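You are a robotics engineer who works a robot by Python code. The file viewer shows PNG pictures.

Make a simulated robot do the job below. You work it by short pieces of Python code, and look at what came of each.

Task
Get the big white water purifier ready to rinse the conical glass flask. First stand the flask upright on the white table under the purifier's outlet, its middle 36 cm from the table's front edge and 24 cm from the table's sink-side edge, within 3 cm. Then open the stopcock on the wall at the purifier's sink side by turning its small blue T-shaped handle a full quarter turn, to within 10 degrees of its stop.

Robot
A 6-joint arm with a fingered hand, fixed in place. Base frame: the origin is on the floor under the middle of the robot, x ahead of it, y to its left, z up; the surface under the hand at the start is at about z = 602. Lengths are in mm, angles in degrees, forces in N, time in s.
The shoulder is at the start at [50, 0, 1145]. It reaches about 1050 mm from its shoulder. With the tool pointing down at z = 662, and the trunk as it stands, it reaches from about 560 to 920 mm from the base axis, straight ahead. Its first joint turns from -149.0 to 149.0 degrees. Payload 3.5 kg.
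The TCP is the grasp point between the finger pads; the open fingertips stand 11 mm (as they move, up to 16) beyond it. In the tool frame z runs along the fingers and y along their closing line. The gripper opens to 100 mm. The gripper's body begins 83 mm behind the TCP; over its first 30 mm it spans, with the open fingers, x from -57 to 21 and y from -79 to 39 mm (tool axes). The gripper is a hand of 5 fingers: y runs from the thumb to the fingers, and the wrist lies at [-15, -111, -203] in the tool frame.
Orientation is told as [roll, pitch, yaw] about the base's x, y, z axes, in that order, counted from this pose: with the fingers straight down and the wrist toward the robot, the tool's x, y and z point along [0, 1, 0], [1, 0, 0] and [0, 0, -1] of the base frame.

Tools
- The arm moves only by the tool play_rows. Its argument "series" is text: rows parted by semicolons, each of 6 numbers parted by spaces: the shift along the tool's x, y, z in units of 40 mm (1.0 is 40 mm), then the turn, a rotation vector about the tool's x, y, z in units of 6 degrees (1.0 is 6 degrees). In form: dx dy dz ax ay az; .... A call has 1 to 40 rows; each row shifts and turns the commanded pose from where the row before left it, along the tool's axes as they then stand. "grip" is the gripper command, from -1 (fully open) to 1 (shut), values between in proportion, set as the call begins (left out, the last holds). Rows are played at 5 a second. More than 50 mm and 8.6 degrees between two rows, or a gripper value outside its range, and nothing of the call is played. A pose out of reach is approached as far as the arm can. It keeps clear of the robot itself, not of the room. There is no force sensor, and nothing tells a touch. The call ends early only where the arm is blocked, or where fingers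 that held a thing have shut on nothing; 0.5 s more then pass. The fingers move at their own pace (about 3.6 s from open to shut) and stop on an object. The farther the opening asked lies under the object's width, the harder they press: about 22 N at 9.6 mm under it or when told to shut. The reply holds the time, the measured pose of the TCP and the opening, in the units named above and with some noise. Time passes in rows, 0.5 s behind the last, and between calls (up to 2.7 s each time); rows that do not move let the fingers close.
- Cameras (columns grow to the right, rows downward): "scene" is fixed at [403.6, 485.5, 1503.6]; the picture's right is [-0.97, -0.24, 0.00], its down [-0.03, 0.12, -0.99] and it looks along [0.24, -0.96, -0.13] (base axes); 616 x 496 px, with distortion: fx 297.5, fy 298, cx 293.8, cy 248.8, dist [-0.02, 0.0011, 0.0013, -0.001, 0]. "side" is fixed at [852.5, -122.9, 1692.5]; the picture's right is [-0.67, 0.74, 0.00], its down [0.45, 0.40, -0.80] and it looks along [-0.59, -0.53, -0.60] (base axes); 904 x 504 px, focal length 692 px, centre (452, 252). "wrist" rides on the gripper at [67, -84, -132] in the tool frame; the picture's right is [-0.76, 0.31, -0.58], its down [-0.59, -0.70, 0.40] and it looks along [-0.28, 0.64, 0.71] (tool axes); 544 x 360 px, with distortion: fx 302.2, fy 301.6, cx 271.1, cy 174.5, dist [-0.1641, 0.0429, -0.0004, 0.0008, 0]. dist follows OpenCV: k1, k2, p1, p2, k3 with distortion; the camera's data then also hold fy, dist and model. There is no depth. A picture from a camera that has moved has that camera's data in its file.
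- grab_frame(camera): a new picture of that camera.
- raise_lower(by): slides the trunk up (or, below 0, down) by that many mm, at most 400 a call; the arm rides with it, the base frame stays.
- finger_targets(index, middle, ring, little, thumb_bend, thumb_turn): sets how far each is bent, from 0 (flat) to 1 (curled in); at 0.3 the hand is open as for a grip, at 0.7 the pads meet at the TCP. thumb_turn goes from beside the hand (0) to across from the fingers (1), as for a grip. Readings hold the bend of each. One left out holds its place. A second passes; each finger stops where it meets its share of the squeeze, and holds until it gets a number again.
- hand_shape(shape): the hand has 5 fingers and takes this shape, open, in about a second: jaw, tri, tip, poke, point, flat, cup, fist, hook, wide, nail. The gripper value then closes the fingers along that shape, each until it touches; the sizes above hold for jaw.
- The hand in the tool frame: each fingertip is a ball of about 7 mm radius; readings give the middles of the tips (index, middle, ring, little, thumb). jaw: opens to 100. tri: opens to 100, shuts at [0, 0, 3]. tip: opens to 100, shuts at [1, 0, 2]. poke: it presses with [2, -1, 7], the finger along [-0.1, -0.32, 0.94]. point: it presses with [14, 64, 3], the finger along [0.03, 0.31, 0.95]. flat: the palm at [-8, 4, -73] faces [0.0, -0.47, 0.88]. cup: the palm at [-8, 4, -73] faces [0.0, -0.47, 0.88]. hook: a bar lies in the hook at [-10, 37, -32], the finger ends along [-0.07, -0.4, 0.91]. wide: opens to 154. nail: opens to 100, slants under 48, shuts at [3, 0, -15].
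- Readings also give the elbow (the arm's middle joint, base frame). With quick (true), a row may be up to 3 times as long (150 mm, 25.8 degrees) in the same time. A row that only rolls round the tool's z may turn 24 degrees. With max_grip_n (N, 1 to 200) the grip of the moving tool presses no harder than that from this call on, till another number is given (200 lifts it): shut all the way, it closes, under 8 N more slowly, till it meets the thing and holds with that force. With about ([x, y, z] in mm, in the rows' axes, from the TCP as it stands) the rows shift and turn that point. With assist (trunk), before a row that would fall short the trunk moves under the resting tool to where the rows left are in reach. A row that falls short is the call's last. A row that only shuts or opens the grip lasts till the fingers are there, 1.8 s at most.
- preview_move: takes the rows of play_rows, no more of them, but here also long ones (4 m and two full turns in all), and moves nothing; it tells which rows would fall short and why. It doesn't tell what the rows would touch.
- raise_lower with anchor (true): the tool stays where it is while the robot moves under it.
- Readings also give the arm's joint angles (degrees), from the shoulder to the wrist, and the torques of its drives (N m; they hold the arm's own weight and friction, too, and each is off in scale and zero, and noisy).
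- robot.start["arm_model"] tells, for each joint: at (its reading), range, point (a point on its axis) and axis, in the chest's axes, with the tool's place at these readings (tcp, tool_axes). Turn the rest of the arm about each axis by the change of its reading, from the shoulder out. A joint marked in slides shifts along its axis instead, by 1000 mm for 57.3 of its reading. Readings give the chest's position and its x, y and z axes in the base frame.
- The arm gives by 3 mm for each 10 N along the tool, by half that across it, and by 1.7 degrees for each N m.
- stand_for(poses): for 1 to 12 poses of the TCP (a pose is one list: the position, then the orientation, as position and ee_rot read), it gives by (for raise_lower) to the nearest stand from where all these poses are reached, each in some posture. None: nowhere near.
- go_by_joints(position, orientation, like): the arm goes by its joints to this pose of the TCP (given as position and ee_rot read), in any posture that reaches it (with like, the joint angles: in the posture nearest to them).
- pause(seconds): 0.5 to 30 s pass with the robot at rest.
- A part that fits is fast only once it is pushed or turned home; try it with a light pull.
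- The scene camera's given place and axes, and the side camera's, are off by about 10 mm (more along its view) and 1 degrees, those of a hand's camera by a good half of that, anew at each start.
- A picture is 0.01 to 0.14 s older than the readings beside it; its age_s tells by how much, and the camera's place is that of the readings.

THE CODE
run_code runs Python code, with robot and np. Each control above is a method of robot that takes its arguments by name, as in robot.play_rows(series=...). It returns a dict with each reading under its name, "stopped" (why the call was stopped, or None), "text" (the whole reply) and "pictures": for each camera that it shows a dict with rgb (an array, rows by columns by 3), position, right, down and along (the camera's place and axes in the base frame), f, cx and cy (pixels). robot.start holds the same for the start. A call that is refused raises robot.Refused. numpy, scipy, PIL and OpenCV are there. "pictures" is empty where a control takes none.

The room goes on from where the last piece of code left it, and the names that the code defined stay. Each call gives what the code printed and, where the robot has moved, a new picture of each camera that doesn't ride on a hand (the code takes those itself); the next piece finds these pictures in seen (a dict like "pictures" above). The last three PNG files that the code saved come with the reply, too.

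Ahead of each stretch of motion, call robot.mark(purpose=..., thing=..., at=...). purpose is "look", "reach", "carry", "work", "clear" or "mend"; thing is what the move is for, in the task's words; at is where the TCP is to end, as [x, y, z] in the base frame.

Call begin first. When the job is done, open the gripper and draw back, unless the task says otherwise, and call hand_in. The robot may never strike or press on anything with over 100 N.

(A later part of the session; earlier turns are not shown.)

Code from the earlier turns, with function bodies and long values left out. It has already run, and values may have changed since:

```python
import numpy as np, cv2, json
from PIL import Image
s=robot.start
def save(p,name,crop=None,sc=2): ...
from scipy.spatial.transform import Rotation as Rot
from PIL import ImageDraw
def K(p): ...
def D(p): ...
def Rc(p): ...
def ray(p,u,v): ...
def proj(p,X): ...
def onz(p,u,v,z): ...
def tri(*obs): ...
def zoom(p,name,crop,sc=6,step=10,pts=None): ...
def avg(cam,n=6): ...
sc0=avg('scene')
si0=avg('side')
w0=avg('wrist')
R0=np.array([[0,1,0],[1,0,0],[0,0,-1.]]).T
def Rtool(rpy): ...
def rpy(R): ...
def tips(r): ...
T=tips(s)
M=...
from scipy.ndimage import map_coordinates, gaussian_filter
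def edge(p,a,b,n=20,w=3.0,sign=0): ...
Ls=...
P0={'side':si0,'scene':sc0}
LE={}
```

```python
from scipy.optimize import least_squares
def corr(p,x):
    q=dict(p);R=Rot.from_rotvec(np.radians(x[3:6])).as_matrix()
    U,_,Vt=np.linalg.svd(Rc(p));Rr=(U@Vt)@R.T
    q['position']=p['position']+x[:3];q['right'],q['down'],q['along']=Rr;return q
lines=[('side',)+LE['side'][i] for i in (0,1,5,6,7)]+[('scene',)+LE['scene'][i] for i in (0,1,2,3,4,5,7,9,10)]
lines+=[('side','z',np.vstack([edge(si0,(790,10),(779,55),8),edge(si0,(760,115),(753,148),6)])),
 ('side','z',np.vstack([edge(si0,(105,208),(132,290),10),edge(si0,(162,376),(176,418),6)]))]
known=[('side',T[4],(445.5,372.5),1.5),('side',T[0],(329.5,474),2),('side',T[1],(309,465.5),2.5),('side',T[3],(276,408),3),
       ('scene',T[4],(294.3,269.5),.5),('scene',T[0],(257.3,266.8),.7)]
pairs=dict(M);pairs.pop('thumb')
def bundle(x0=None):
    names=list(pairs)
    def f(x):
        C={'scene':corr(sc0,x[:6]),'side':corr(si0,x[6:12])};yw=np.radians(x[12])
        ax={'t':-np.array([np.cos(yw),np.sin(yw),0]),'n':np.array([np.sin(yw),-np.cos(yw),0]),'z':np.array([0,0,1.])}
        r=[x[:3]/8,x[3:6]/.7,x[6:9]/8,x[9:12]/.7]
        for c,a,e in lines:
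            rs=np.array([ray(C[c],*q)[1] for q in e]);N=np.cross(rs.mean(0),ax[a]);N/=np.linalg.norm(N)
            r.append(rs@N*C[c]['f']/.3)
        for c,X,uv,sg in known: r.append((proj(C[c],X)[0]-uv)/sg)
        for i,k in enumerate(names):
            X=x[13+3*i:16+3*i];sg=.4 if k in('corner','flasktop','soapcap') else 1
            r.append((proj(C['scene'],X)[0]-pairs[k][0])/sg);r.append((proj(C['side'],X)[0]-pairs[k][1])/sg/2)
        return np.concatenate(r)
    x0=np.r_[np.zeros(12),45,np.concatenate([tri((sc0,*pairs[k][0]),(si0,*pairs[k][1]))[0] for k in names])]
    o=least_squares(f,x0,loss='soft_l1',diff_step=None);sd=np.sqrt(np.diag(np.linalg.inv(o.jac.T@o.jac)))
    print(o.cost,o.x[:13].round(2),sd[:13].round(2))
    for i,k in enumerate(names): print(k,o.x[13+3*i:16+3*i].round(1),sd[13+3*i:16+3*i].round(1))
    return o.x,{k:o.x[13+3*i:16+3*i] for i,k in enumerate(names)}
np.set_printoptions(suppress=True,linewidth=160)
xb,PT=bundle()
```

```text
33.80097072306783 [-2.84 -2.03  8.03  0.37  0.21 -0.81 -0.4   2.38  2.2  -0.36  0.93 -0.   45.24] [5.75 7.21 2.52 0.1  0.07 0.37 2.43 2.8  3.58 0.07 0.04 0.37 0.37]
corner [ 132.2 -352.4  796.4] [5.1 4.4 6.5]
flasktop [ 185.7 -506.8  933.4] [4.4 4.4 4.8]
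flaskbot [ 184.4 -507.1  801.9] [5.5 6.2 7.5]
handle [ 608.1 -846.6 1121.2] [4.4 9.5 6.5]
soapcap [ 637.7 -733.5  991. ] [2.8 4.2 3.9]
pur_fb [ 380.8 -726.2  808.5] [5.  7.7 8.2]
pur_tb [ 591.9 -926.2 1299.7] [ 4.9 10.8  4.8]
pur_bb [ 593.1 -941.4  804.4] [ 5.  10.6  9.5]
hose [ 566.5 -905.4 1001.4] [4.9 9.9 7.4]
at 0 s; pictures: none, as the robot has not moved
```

```python
def SC(p): return corr(p,xb[:6])
def SI(p): return corr(p,xb[6:12])
sc=SC(sc0);si=SI(si0)
yw=np.radians(xb[12]);tt=-np.array([np.cos(yw),np.sin(yw),0]);nn=np.array([np.sin(yw),-np.cos(yw),0]);zz=np.array([0,0,1.])
ZT=798
O=onz(si,644.3,455.5,ZT);print(O,onz(sc,450,461.3,ZT));O[2]=0
def room(X): X=np.array(X,float)-O;return np.stack([X@nn,X@tt,X@zz],-1).round(1)
def base(a,b,z): return O+a*nn+b*tt+z*zz
def onp(p,u,v,axis,val):
    o,d=ray(p,u,v);return o+d*(val-(o-O)@axis)/(d@axis)
for k in PT: print(k,room(PT[k]))
print('table back',room(onz(si,164,465,ZT)),room(onz(si,175,428,ZT)))
print('pur front bottom',room(onz(sc,363,376,ZT+8)),room(onz(sc,406,358,ZT+8)))
for uv in [(91,156),(341,153),(351,61),(158,64)]: print('pur top',room(onz(si,*uv,1300)))
for uv in [(352,138),(351,169),(353,210)]: print('blue box',room(onp(si,*uv,nn,440)))
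print('blue box scene',room(onp(sc,383,295.5,nn,440)))
for uv in [(150,291),(162,291),(138,319),(152,319)]: print('handle top',room(onz(si,*uv,1125)))
print('flange',room(onz(si,97,308,1121)))
print('flask',room(onz(si,544.7,421,ZT+6)),room(onz(si,520.5,419,ZT+8)),room(onz(si,569,423,ZT+8)),room(onz(si,540,363,933)),room(onz(si,563.7,365.5,933)))
print('disp corner',room(tri((sc,297,242),(si,99,191))[0]),tri((sc,297,242),(si,99,191)))
print('spout',room(tri((sc,317.7,339),(si,281,435))[0]))
print('sponge',room(tri((sc,349,390),(si,405,476))[0]))
print('faucet top',room(tri((sc,250,354),(w0,158,222))[0]),room(tri((sc,224,390),(w0,222,235))[0]))
print('shoulder',room([50,0,1145]),'tcp',room(s['position']))
zoom(si0,'a.png',(320,60,460,260),6)
zoom(si0,'b.png',(75,275,185,345),10)
zoom(si0,'c.png',(0,100,200,400),4,20)
```

```text
[ 133.17397826 -352.08156302  798.        ] [ 133.09248826 -350.19510326  798.        ]
corner [ -0.5   0.9 796.4]
flasktop [146.2  72.9 933.4]
flaskbot [145.5  74.  801.9]
handle [ 685.5   16.8 1121.2]
soapcap [626.8 -84.4 991. ]
pur_fb [439.3  91.3 808.5]
pur_tb [ 729.9   84.7 1299.7]
pur_bb [741.5  94.6 804.4]
hose [ 697.3   87.8 1001.4]
table back [745.7  22.8 798. ] [747.7  94.7 798. ]
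pur front bottom [443.1  97.2 806. ] [444.5 383.7 806. ]
pur top [ 729.6   84.1 1300. ]
pur top [ 434.4   77.6 1300. ]
pur top [ 440.1  379.7 1300. ]
pur top [ 733.8  379.7 1300. ]
blue box [ 440.   287.3 1214.4]
blue box [ 440.   231.3 1192.3]
blue box [ 440.   206.4 1136.7]
blue box scene [ 440.   195.7 1144.9]
handle top [ 692.4   43.4 1125. ]
handle top [ 676.9   42.6 1125. ]
handle top [ 691.2  -10.9 1125. ]
handle top [ 674.1  -11.8 1125. ]
flange [ 751.3   17.5 1121. ]
flask [146.1  71.8 804. ] [185.5  76.4 806. ] [107.7  63.8 806. ] [163.6  76.8 933. ] [128.3  69.6 933. ]
disp corner [ 628.  -122.1 1373.9] (array([ 665.1, -707.5, 1373.9]), [0.9, 0.9])
spout [527.1 -83.4 984. ]
sponge [374.7 -43.7 829.9]
faucet top [ 401.1 -440.2 1071.5] [ 644.  -441.6  815.7]
shoulder [-307.  -191.5 1145. ] tcp [ 370.  -363.9 1337.3]
at 0 s; pictures: a.png, b.png, c.png
```

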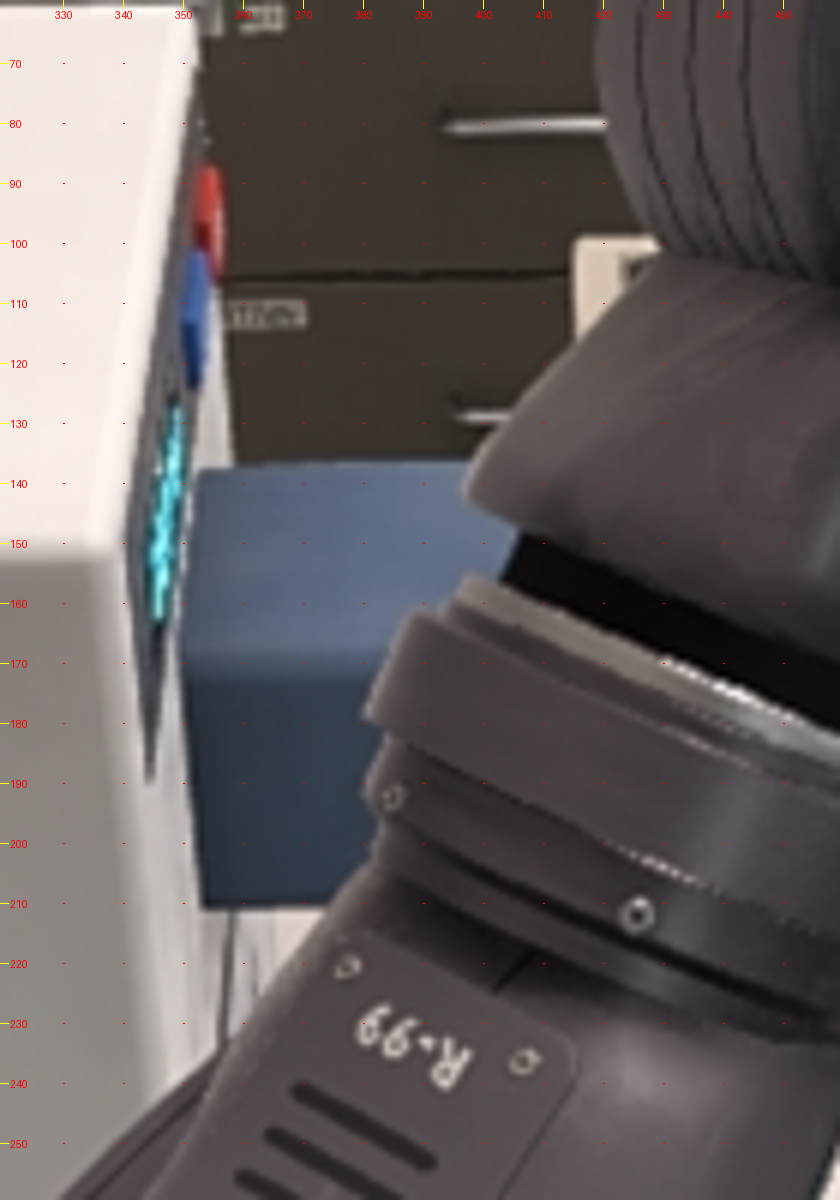

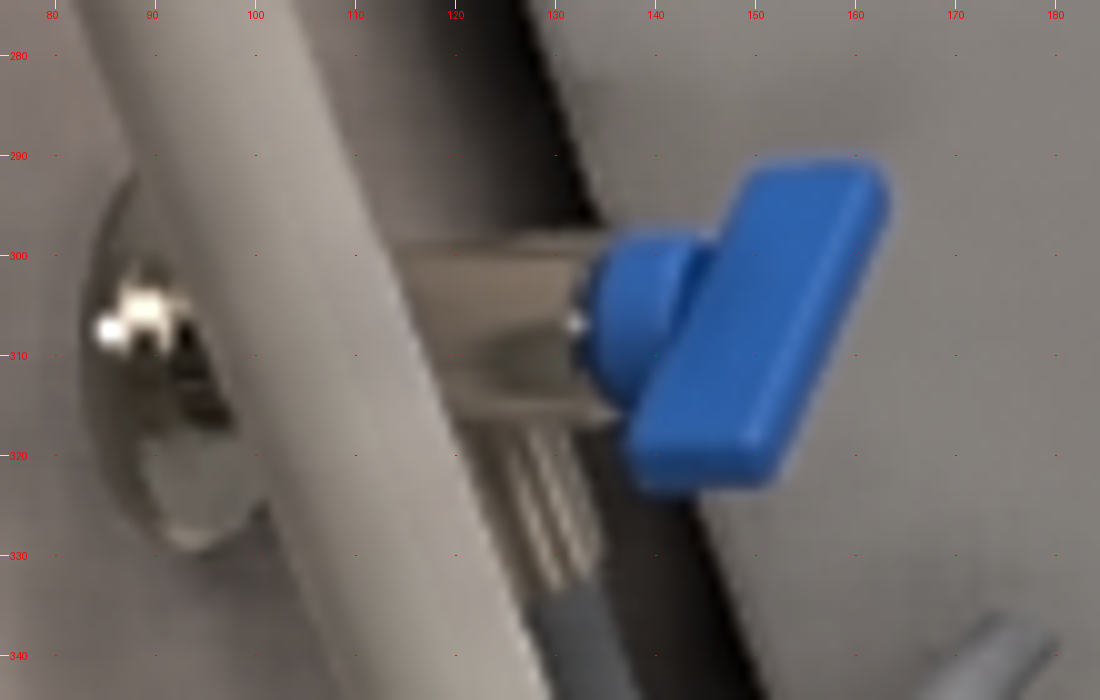

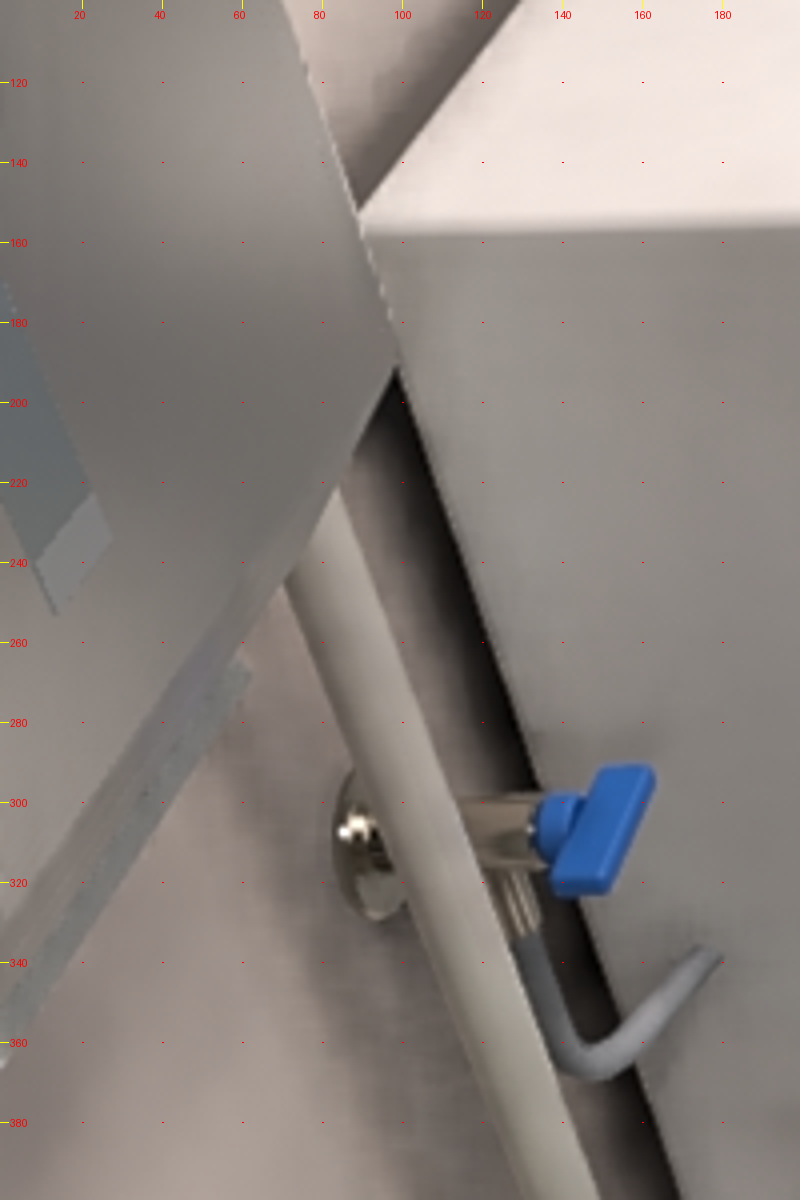

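```python
am=s['arm_model'];q0=np.array(am['at']);JP=np.array(am['point']);JA=np.array(am['axis']);JR=np.array(am['range'])
CH=np.array(s['chest position']);CA=np.array(s['chest axes']).T
def fk(q,ch=None):
    ch=CH if ch is None else np.array(ch)
    R=np.eye(3);t=np.zeros(3)
    for i in range(7):
        if i==2: continue
        dq=q[i]-q0[i];a=JA[i]/np.linalg.norm(JA[i])
        if am['slides'][i]: t=t+R@(a*dq*1000/57.3)
        else:
            Ri=Rot.from_rotvec(a*np.radians(dq)).as_matrix();t=t+R@(JP[i]-Ri@JP[i]);R=R@Ri
    return ch+CA@(R@np.array(am['tcp'])+t),CA@R@np.array(am['tool_axes']).T
idx=[0,1,3,4,5,6]
def ik(p,R,qi,ch=None):
    def full(x): q=np.zeros(7);q[idx]=x;return q
    def f(x):
        pp,RR=fk(full(x),ch);return np.r_[pp-p,300*Rot.from_matrix(RR@R.T).as_rotvec()]
    o=least_squares(f,np.array(qi,float)[idx]);return full(o.x).round(1),round(o.cost,2)
def Rside(head,pitch):
    h,p=np.radians([head,pitch]);f=np.array([np.cos(h),np.sin(h),0]);z=f*np.cos(p)-zz*np.sin(p);x=f*np.sin(p)+zz*np.cos(p)
    return np.array([x,np.cross(z,x),z]).T
WR=np.array([-15,-111,-203.])
FL=base(146,73,916);TG=base(360,240,916);print(FL,TG)
for hd,p in [(-110,25),(-115,25),(-110,35),(-115,35),(-120,35),(-110,45)]:
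    R=Rside(hd,p);f=Rside(hd,0)[:,2]
    print(hd,p,ik(FL,R,[50,80,0,3,100,90,0]),ik(FL-70*f+70*zz,R,[50,80,0,3,100,90,0]))
for hd in(-90,-75,-60):
    R=Rside(hd,35);print(hd,ik(TG,R,[50,80,0,3,100,90,0]),room(TG+R@WR))
R=Rside(-115,35);f=Rside(-115,0)[:,2];PRE=FL-70*f+70*zz
qp,_=ik(PRE,R,[50,80,0,3,100,90,0])
for u in np.linspace(0,1,11):
    p_,R_=fk(q0+(qp-q0)*u);l=np.array(s['position']);d=(PRE-l)/np.linalg.norm(PRE-l)
    print(room(p_),room(p_+R_@WR),np.linalg.norm(np.cross(p_-l,d)).round())
print(robot.stand_for(poses=[list(PRE)+list(rpy(R)),list(FL)+list(rpy(R)),list(TG)+list(rpy(Rside(-80,35)))])['text'])
```

```text
[ 185.45137336 -506.71685641  916.        ] [ 219.8316881  -775.98065635  916.        ]
-110 25 (array([ 50.2,  71.8,   0. ,   1.3, 111.7,  92.5,   4.6]), np.float64(0.0)) (array([ 42.4,  79. ,   0. ,  -1.5, 113.2, 102.2,   0.9]), np.float64(0.0))
-115 25 (array([ 50.3,  72.5,   0. ,   2.3, 113.3,  97. ,   5.8]), np.float64(0.0)) (array([ 42.5,  79.6,   0. ,  -0.1, 114.4, 106.8,   2.3]), np.float64(0.0))
-110 35 (array([ 51.7,  75.6,   0. ,   1.2, 119.1,  92.8,  -5.1]), np.float64(0.0)) (array([ 44.2,  83.1,   0. ,  -1.4, 120.1, 102.9,  -8. ]), np.float64(0.0))
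-115 35 (array([ 51.9,  76.1,   0. ,   2.2, 120.4,  97.1,  -3.1]), np.float64(0.0)) (array([ 44.3,  83.4,   0. ,  -0.1, 121.2, 107.3,  -5.7]), np.float64(0.0))
-120 35 (array([ 52.1,  76.5,   0. ,   3.2, 121.9, 101.3,  -1.1]), np.float64(0.0)) (array([ 44.7,  83.7,   0. ,   1.2, 122.5, 111.4,  -3.4]), np.float64(0.0))
-110 45 (array([ 53.8,  79.1,   0. ,   1.5, 126.3,  94.3, -14.6]), np.float64(0.0)) (array([ 46.5,  86.8,   0. ,  -1.1, 126.8, 104.7, -16.6]), np.float64(0.0))
-90 (array([ 64.9,  79.4,   0. ,  11.2, 115.3,  65.4, -23.3]), np.float64(0.0)) [ 315.7   37.7 1020.1]
-75 (array([ 68.1,  78.7,   0. ,   8.9, 116.4,  49. , -31.8]), np.float64(0.0)) [ 264.8   56.  1020.1]
-60 (array([ 72.5,  78.2,   0. ,   7.4, 123.1,  32.2, -45.6]), np.float64(0.0)) [ 220.4   86.9 1020.1]
[ 369.6 -364.7 1337.4] [ 301.4 -275.9 1540.4] 1.0
[ 418.  -399.8 1330.4] [ 305.9 -268.4 1485.1] 45.0
[ 456.7 -410.8 1339.9] [ 305.8 -260.3 1431.3] 69.0
[ 485.9 -389.6 1353.2] [ 301.3 -251.7 1379.2] 92.0
[ 503.3 -335.6 1356. ] [ 292.5 -242.9 1329.2] 128.0
[ 504.  -256.3 1336.2] [ 279.7 -234.1 1281.7] 171.0
[ 481.3 -165.6 1288.4] [ 263.3 -225.4 1236.9] 204.0
[ 429.8  -80.7 1215.5] [ 243.4 -217.1 1195.1] 209.0
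[ 348.3  -17.6 1129.2] [ 220.6 -209.2 1156.5] 176.0
[ 241.7   12.6 1046.6] [ 195.1 -201.8 1121.4] 103.0
[121.8   7.1 985.9] [ 167.3 -195.1 1089.8] 0.0
by: None
at 0 s; pictures: scene, side
```

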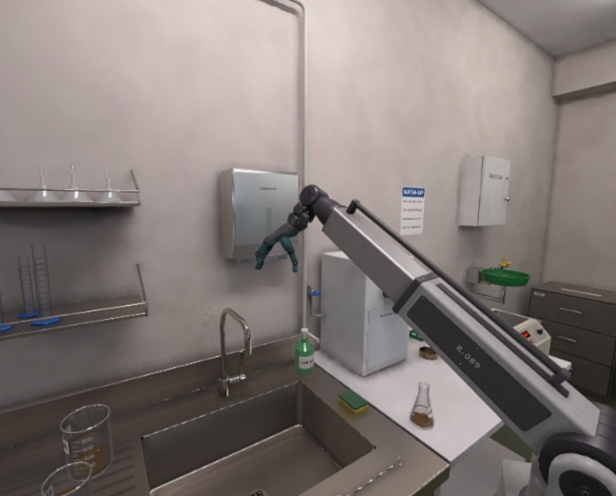

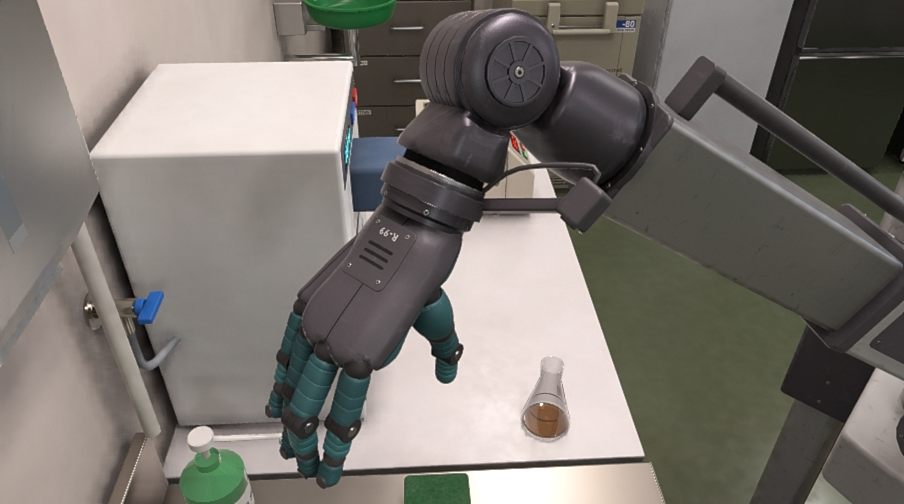

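```python
def pose(p,R): return [float(v) for v in list(p)+list(rpy(R))]
def sf(*ps):
    r=robot.stand_for(poses=[pose(*p) for p in ps]);return r['text']
for hd,p in [(-100,35),(-105,35),(-110,25),(-115,25),(-110,35),(-115,35),(-120,35),(-110,45),(-110,60),(-100,60),(-105,10)]:
    R=Rside(hd,p);f=Rside(hd,0)[:,2]
    print(hd,p,sf((FL,R)),sf((FL+30*zz,R)),sf((FL-40*f+40*zz,R)),sf((FL-70*f+70*zz,R)))
for hd in(-90,-80,-60): print(hd,sf((TG,Rside(hd,35))))
```

```text
-100 35 by: -400.0 by: -300.0 by: -400.0 by: -400.0
-105 35 by: 0.0 by: -300.0 by: -300.0 by: -300.0
-110 25 by: 0.0 by: 0.0 by: -300.0 by: -300.0
-115 25 by: 0.0 by: 0.0 by: 0.0 by: -200.0
-110 35 by: 0.0 by: 0.0 by: -300.0 by: None
-115 35 by: 0.0 by: 0.0 by: 0.0 by: None
-120 35 by: 0.0 by: 0.0 by: 0.0 by: 0.0
-110 45 by: 0.0 by: 0.0 by: -200.0 by: None
-110 60 by: 0.0 by: 0.0 by: 0.0 by: None
-100 60 by: 0.0 by: 0.0 by: -200.0 by: None
-105 10 by: 0.0 by: 0.0 by: -400.0 by: -400.0
-90 by: -100.0
-80 by: 0.0
-60 by: 0.0
at 0 s; pictures: scene, side
```

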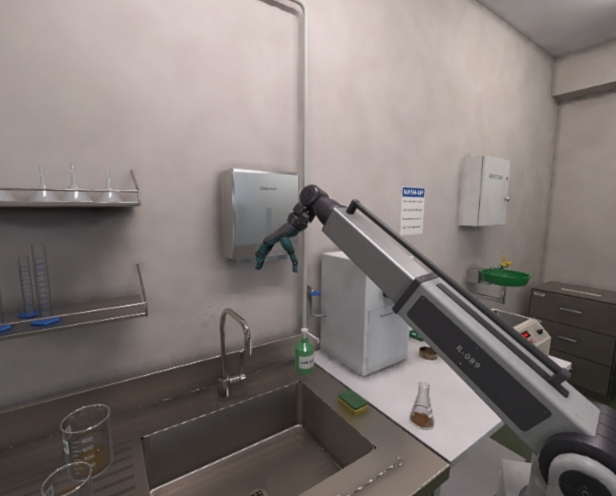

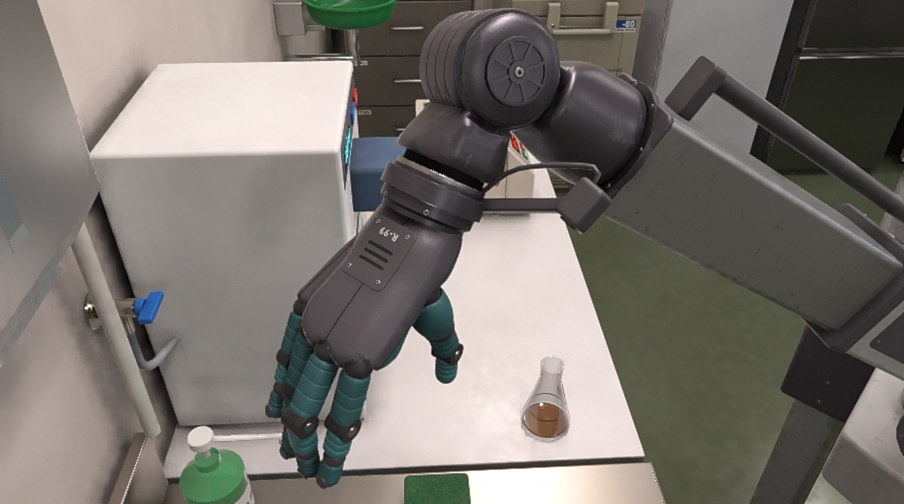

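```python
HD,PI=-118,35
RG=Rside(HD,PI);fG=Rside(HD,0)[:,2];PRE=FL-50*fG+55*zz
robot.mark(purpose='reach',thing='conical glass flask',at=[float(v) for v in FL])
r=robot.hand_shape(shape='tri');print(r['text'])
qp,_=ik(PRE,RG,[50,80,0,3,100,90,0]);print(qp)
save(robot.grab_frame(camera='wrist')['pictures']['wrist'],'w.png')
```

```text
time_s: 0.9
position: [652.0, -354.2, 1337.5]
ee_rot: [0.0, -0.1, -0.1]
gripper_width: 99.7
shape: tri
bend: [0.31, 0.3, 0.9, 0.91, 0.29, 0.98]
fingertips: [[9.0, 54.8, 0.0], [-9.2, 57.1, 3.4], [-24.2, -14.8, -34.5], [-35.1, -13.7, -40.9], [-0.7, -58.1, 3.1]]
joint angles: [36.9, 122.8, 0.0, 14.4, 21.2, -91.5, -30.3]
joint torques: [-1.41, 11.32, -0.7, 16.35, 0.49, 0.27, 0.08]
elbow: [477.0, -316.5, 1486.7]
trunk travel left (down, up): [-640.0, 70.0]
chest position: [-1.6, 0.3, 1144.5]
chest axes: [[1.0, 0.0, 0.0008], [0.0, 1.0, 0.0002], [-0.0008, -0.0002, 1.0]]
[ 46.7  82.    0.    1.2 121.8 107.   -4.1]
at 1 s; pictures: scene, side, w.png
```

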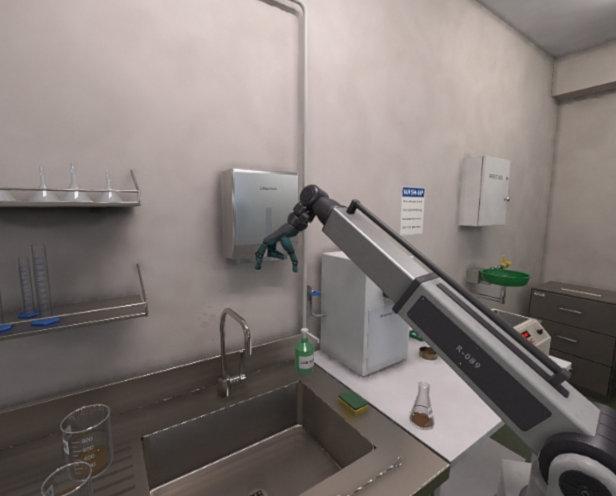

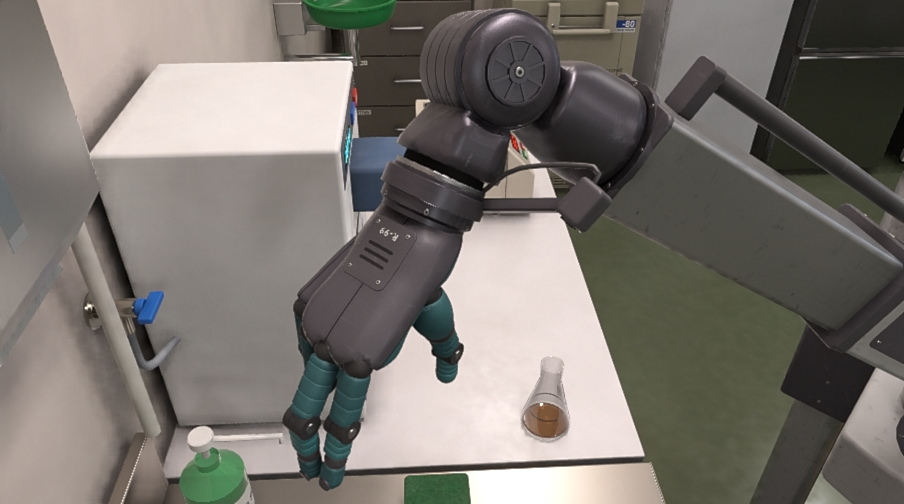

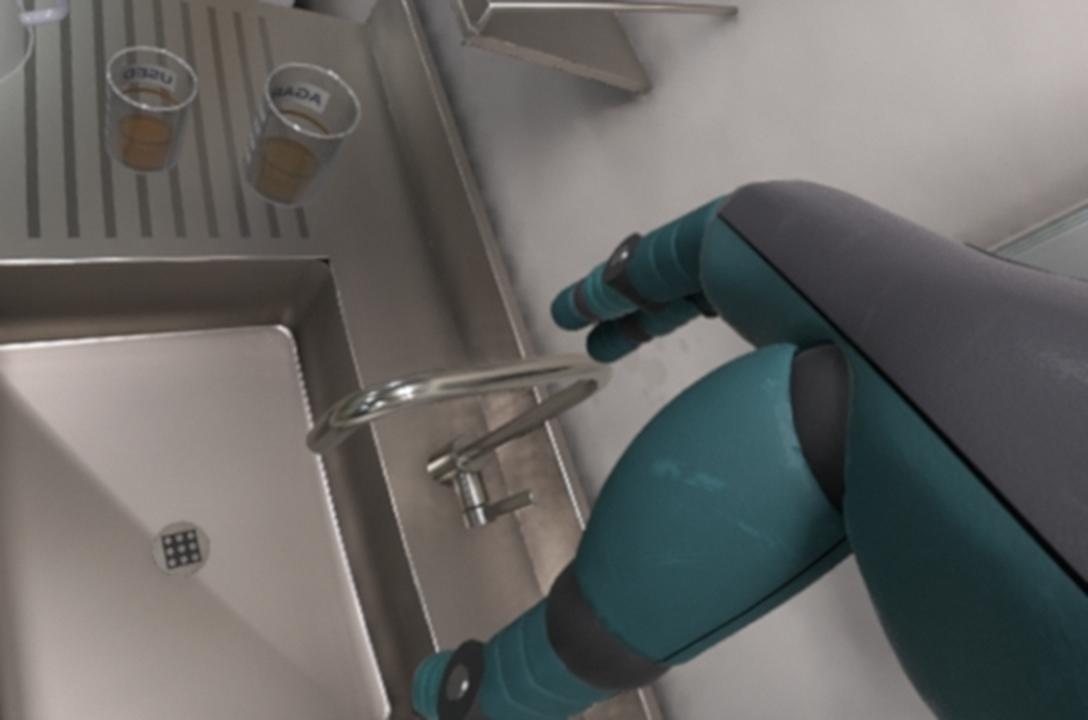

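```python
HD,PI=-118,30
RG=Rside(HD,PI);fG=Rside(HD,0)[:,2];PRE=FL-50*fG+55*zz
qp,_=ik(PRE,RG,[50,80,0,3,100,90,0]);print(qp)
try:
    r=robot.go_by_joints(position=[float(v) for v in PRE],orientation=[float(v) for v in rpy(RG)],like=[float(v) for v in qp]);print(r['text'])
except robot.Refused as e: print('refused',e)
print(PRE,rpy(RG))
w1=avg('wrist');save(w1,'w.png')
```

```text
[ 45.8  80.2   0.    1.2 118.4 106.8  -0.2]
time_s: 5.6
position: [209.5, -462.3, 971.8]
ee_rot: [59.9, -0.1, 152.2]
gripper_width: 99.7
shape: tri
bend: [0.31, 0.3, 0.94, 0.95, 0.29, 0.98]
fingertips: [[9.0, 54.8, 0.0], [-9.2, 57.1, 3.4], [-24.4, -17.2, -40.9], [-33.8, -15.9, -47.9], [-0.7, -58.1, 3.1]]
joint angles: [45.7, 80.2, 0.0, 1.1, 118.3, 106.8, -0.4]
joint torques: [-1.71, 7.92, -1.03, -4.45, -1.62, 0.1, -0.01]
elbow: [326.0, -283.7, 1075.8]
trunk travel left (down, up): [-640.0, 70.0]
chest position: [-1.2, -0.5, 1143.9]
chest axes: [[1.0, 0.0, 0.0012], [0.0, 1.0, 0.0002], [-0.0012, -0.0002, 1.0]]
[ 208.9249515  -462.56947677  971.        ] [ 60.   0. 152.]
at 6 s; pictures: scene, side, w.png
```

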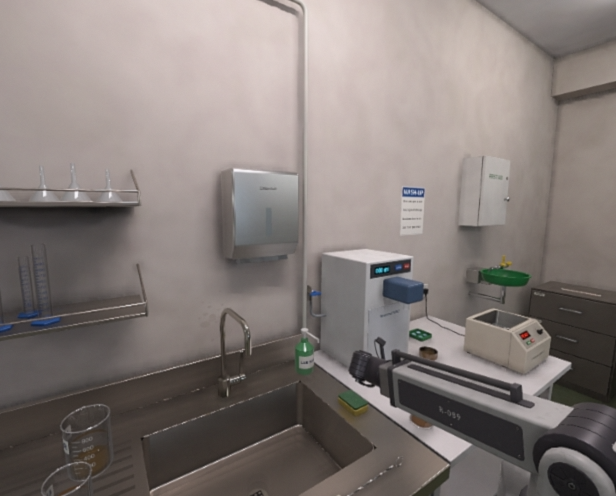

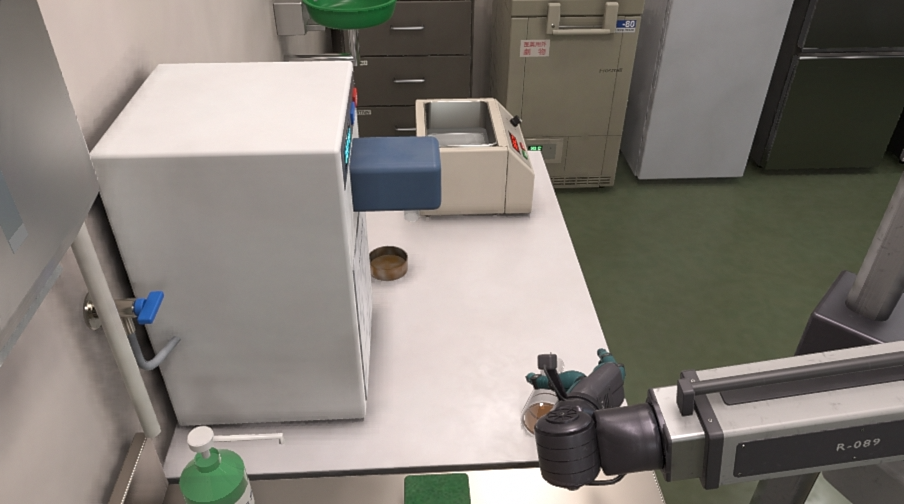

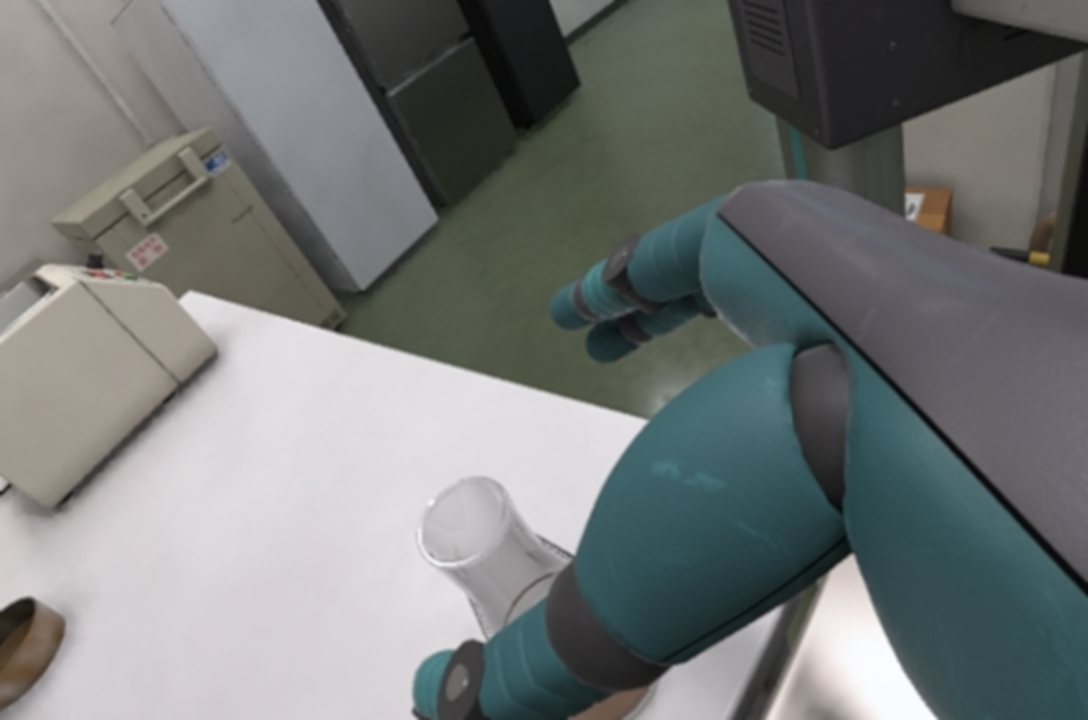

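```python
r1=r;sc1=avg('scene');si1=avg('side')
th=np.linspace(0,2*np.pi,24,endpoint=False)
def circ(c,rad): return np.array(c)+rad*np.c_[np.cos(th),np.sin(th),0*th]
top=base(146,73,933)
zoom(w1,'a.png',(180,130,350,360),5,10,np.vstack([proj(w1,circ(top,18)),proj(w1,tips(r1))]))
zoom(si1,'b.png',(510,330,640,440),8,10,proj(SI(si1),tips(r1)))
print(proj(w1,top),proj(w1,tips(r1)),proj(SI(si1),tips(r1)))
zoom(sc1,'c.png',(300,240,460,380),7)
```

```text
[[229.38236163 264.1421007 ]] [[286.4563718  160.84392166]
 [303.98040102 176.64194883]
 [353.06901406 274.03245857]
 [378.75434334 278.13006817]
 [229.91823048 343.11703448]] [[602.3803434  353.74363013]
 [604.33051554 364.7184277 ]
 [575.23662071 395.88177685]
 [579.48443293 403.51163654]
 [532.63966968 379.12413503]]
at 6 s; pictures: a.png, b.png, c.png
```

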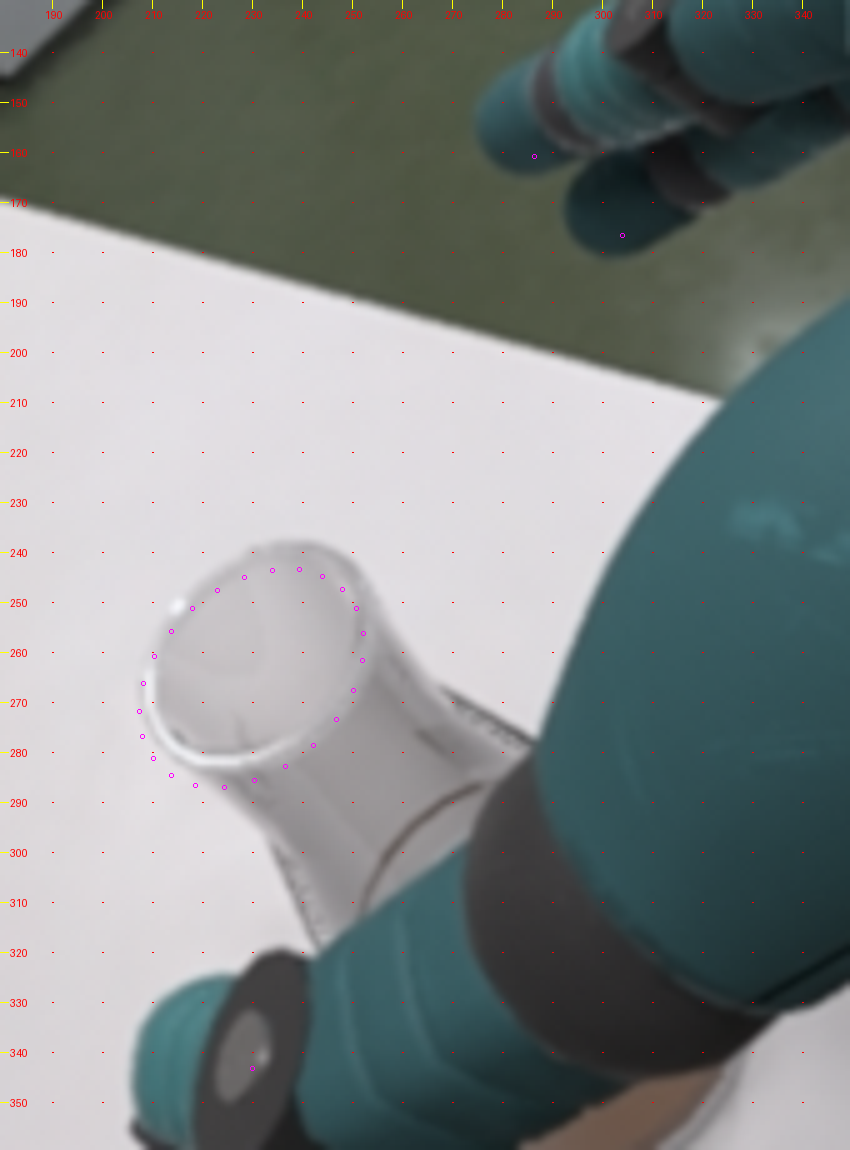

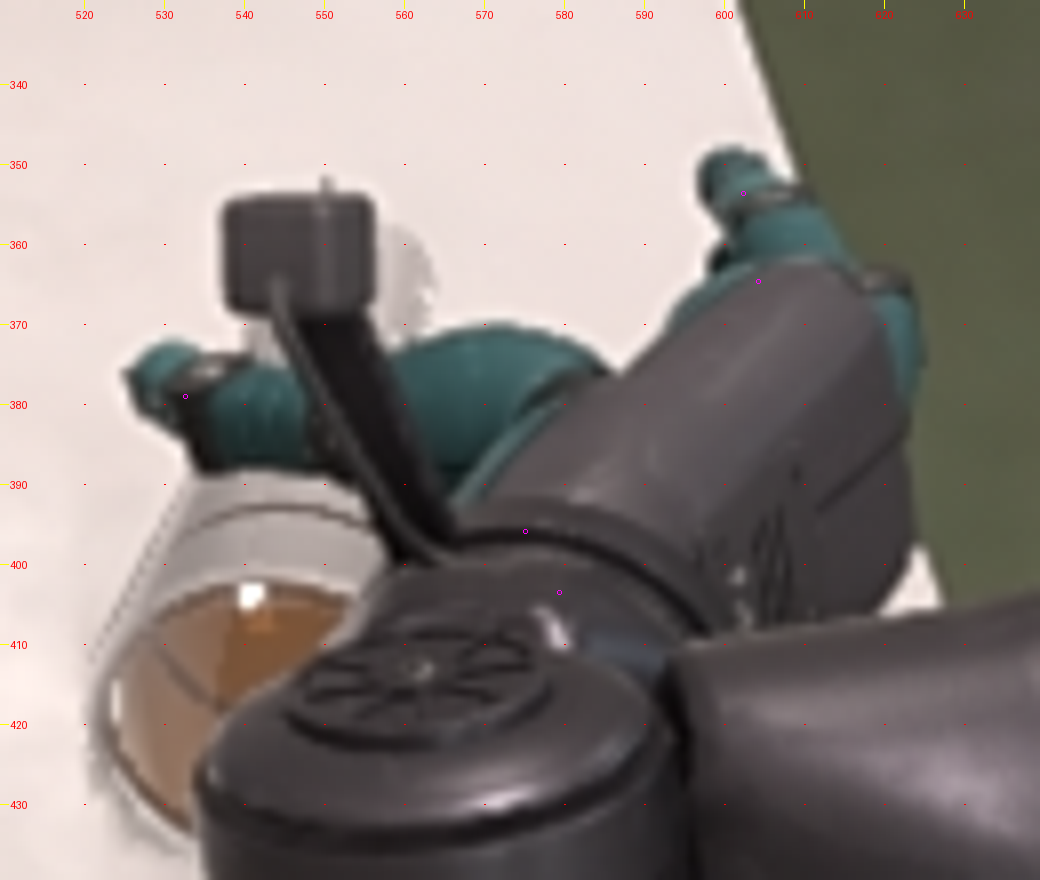

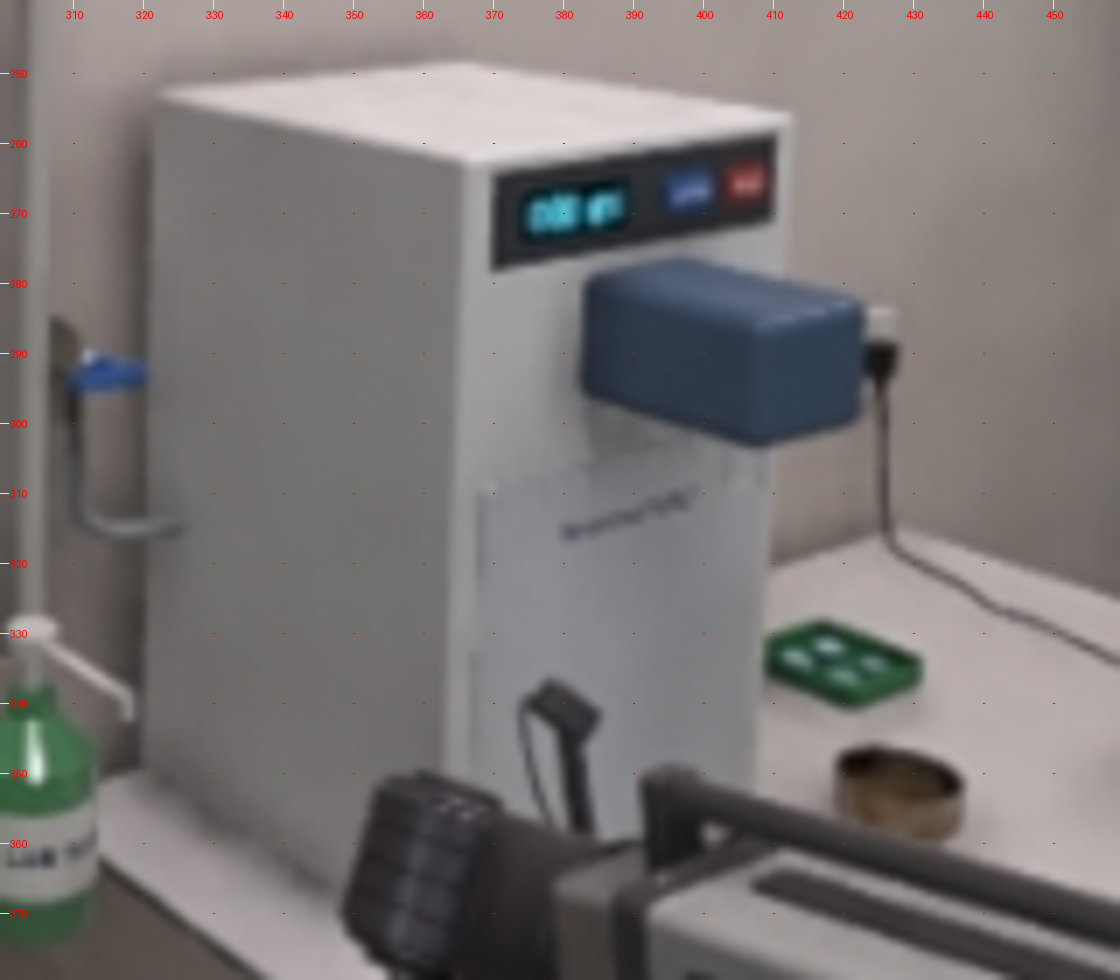

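```python
X,e=tri((w1,231.6,263.8),(si,551.7+1.5,364.3+1.8),(sc,423.5,384.3));print(X,e,room(X))
cmd=[PRE.copy(),RG.copy()]
def rows_from(poses,start=None):
    p,R=start or cmd;out=[]
    for p2,R2 in poses:
        d=R.T@(p2-p)/40;a=np.degrees(Rot.from_matrix(R.T@R2).as_rotvec())/6
        out.append(' '.join('%.5f'%v for v in np.r_[d,a]));p,R=p2,R2
    return '; '.join(out)
def ease(u): return u*u*(3-2*u)
def slerp(Ra,Rb,u): return Ra@Rot.from_rotvec(Rot.from_matrix(Ra.T@Rb).as_rotvec()*u).as_matrix()
def line(p2,R2,n,start=None):
    p,R=start or cmd
    return [(p+(p2-p)*ease(i/n),slerp(R,R2,ease(i/n))) for i in range(1,n+1)]
def play(poses,**kw):
    global r
    r=robot.play_rows(series=rows_from(poses),**kw);print(r['text'])
    cmd[0],cmd[1]=poses[-1][0].copy(),poses[-1][1].copy()
    print('stopped',r['stopped'],'err',(np.array(r['position'])-cmd[0]).round(1),np.degrees(Rot.from_matrix(Rtool(r['ee_rot'])@cmd[1].T).as_rotvec()).round(2),'room',room(r['position']))
    return r
NECK=np.array([X[0],X[1],917.]);GR=NECK-3*fG
ps=line(GR,RG,7)
pv=robot.preview_move(series=rows_from(ps));print(pv['text'])
if np.linalg.norm(X-top)<6:
    robot.mark(purpose='reach',thing='conical glass flask',at=[float(v) for v in GR])
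    play(ps,grip=-0.25)
    w2=avg('wrist');zoom(w2,'w.png',(150,110,400,360),4,10,np.vstack([proj(w2,circ(X,18)),proj(w2,tips(r))]))
```

```text
[ 186.9 -503.7  934.4] [0.6, 1.4, 1.1] [144.9  69.8 934.4]
every row is in reach
fingertips at the last pose, as now bent (base frame): [[138.0, -479.0, 925.0], [139.0, -474.0, 907.0], [226.0, -467.0, 916.0], [230.0, -457.0, 911.0], [238.0, -531.0, 915.0]]
time_s: 7.5
position: [190.6, -502.2, 917.3]
ee_rot: [59.9, -0.1, 152.2]
gripper_width: 62.0
shape: tri
bend: [0.45, 0.45, 0.93, 0.96, 0.45, 0.99]
fingertips: [[9.6, 37.8, 4.4], [-9.4, 38.2, 4.0], [-24.4, -17.2, -40.9], [-32.6, -16.1, -49.1], [0.6, -39.0, 2.7]]
joint angles: [50.4, 74.7, 0.0, 2.7, 117.9, 100.1, 2.4]
joint torques: [-1.58, 7.91, -0.82, -7.92, -1.52, 0.04, 0.06]
elbow: [314.3, -315.9, 1033.3]
joints allow a turn about the tool's z of: [70.0, -50.0]
trunk travel left (down, up): [-640.0, 70.0]
chest position: [-1.2, -0.6, 1143.9]
chest axes: [[1.0, 0.0, 0.0013], [0.0, 1.0, 0.0003], [-0.0013, -0.0003, 1.0]]
stopped None err [ 2.3 -1.1  0.3] [0.14 0.04 0.2 ] room [146.5  66.2 917.3]
at 7 s; pictures: scene, side, w.png
```

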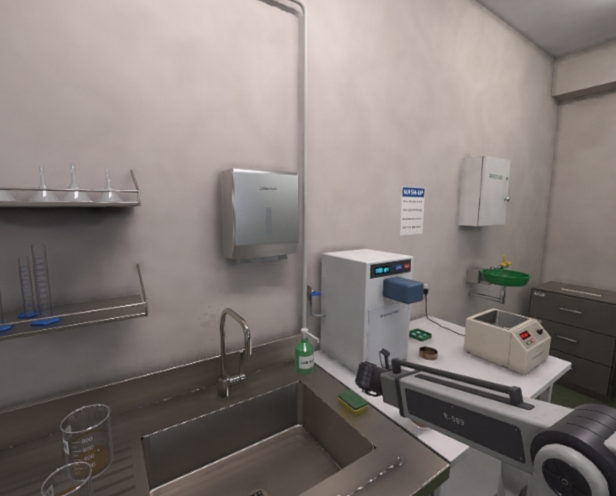

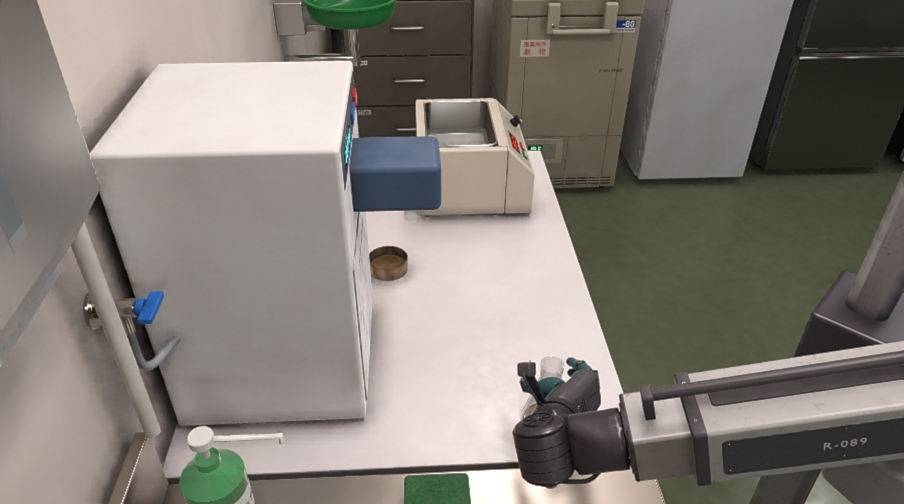

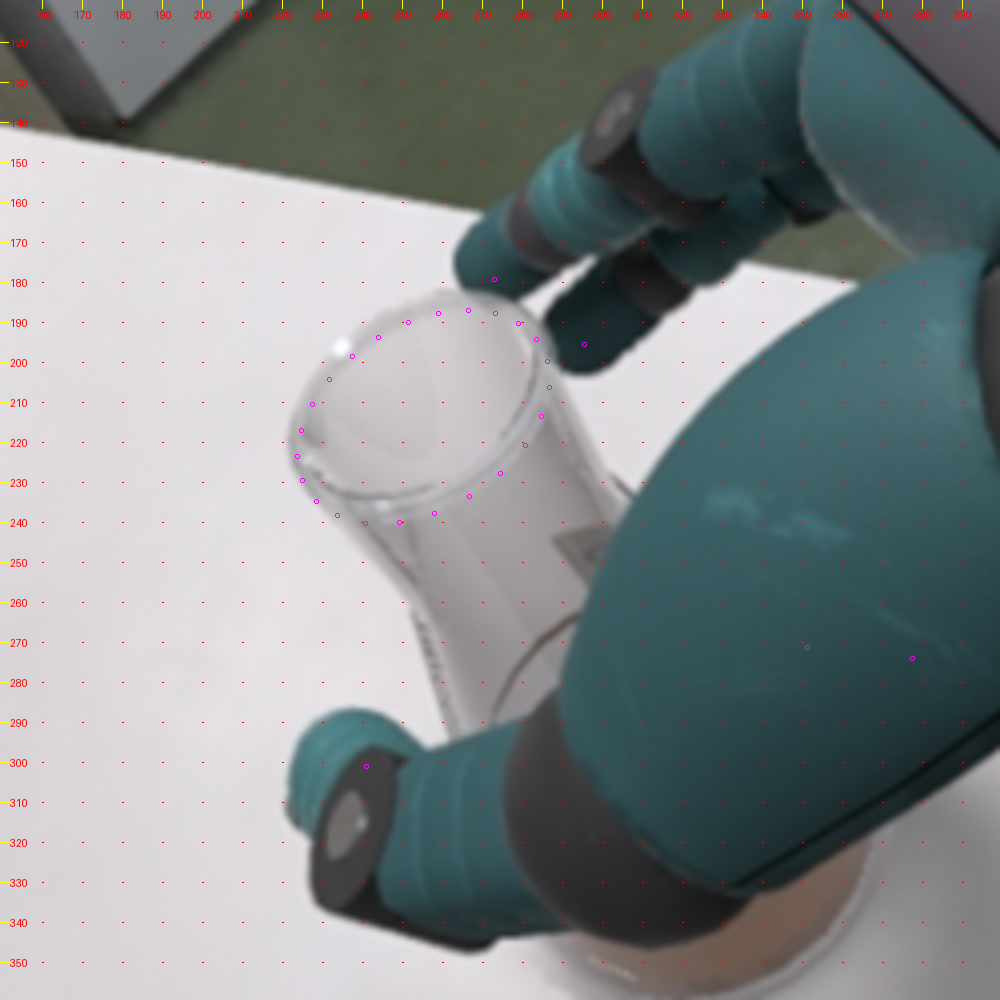

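```python
play([(cmd[0],cmd[1])],grip=1,max_grip_n=14)
w3=avg('wrist');zoom(w3,'w.png',(150,110,400,360),4,10,np.vstack([proj(w3,circ(X,18)),proj(w3,tips(r))]))
zoom(avg('side'),'b.png',(500,330,630,440),8,10,proj(si,tips(r)))
```

```text
time_s: 9.8
position: [190.6, -501.8, 916.9]
ee_rot: [59.9, 0.0, 152.2]
gripper_width: 23.9
shape: tri
bend: [0.61, 0.62, 0.97, 1.0, 0.57, 1.0]
fingertips: [[8.4, 16.4, 4.0], [-8.6, 18.2, 4.2], [-22.6, -17.5, -46.9], [-31.5, -18.0, -56.9], [-0.6, -26.1, 2.8]]
joint angles: [50.3, 74.7, 0.0, 2.7, 118.0, 100.1, 2.5]
joint torques: [-1.48, 8.82, -0.77, -7.73, -1.61, 0.0, 0.0]
elbow: [313.1, -316.6, 1035.0]
joints allow a turn about the tool's z of: [70.0, -50.0]
trunk travel left (down, up): [-640.0, 70.0]
chest position: [-1.2, -0.6, 1143.9]
chest axes: [[1.0, 0.0, 0.0013], [0.0, 1.0, 0.0002], [-0.0013, -0.0002, 1.0]]
stopped None err [ 2.3 -0.7 -0.1] [ 0.09 -0.05  0.2 ] room [146.2  65.9 916.9]
at 10 s; pictures: scene, side, w.png, b.png
```

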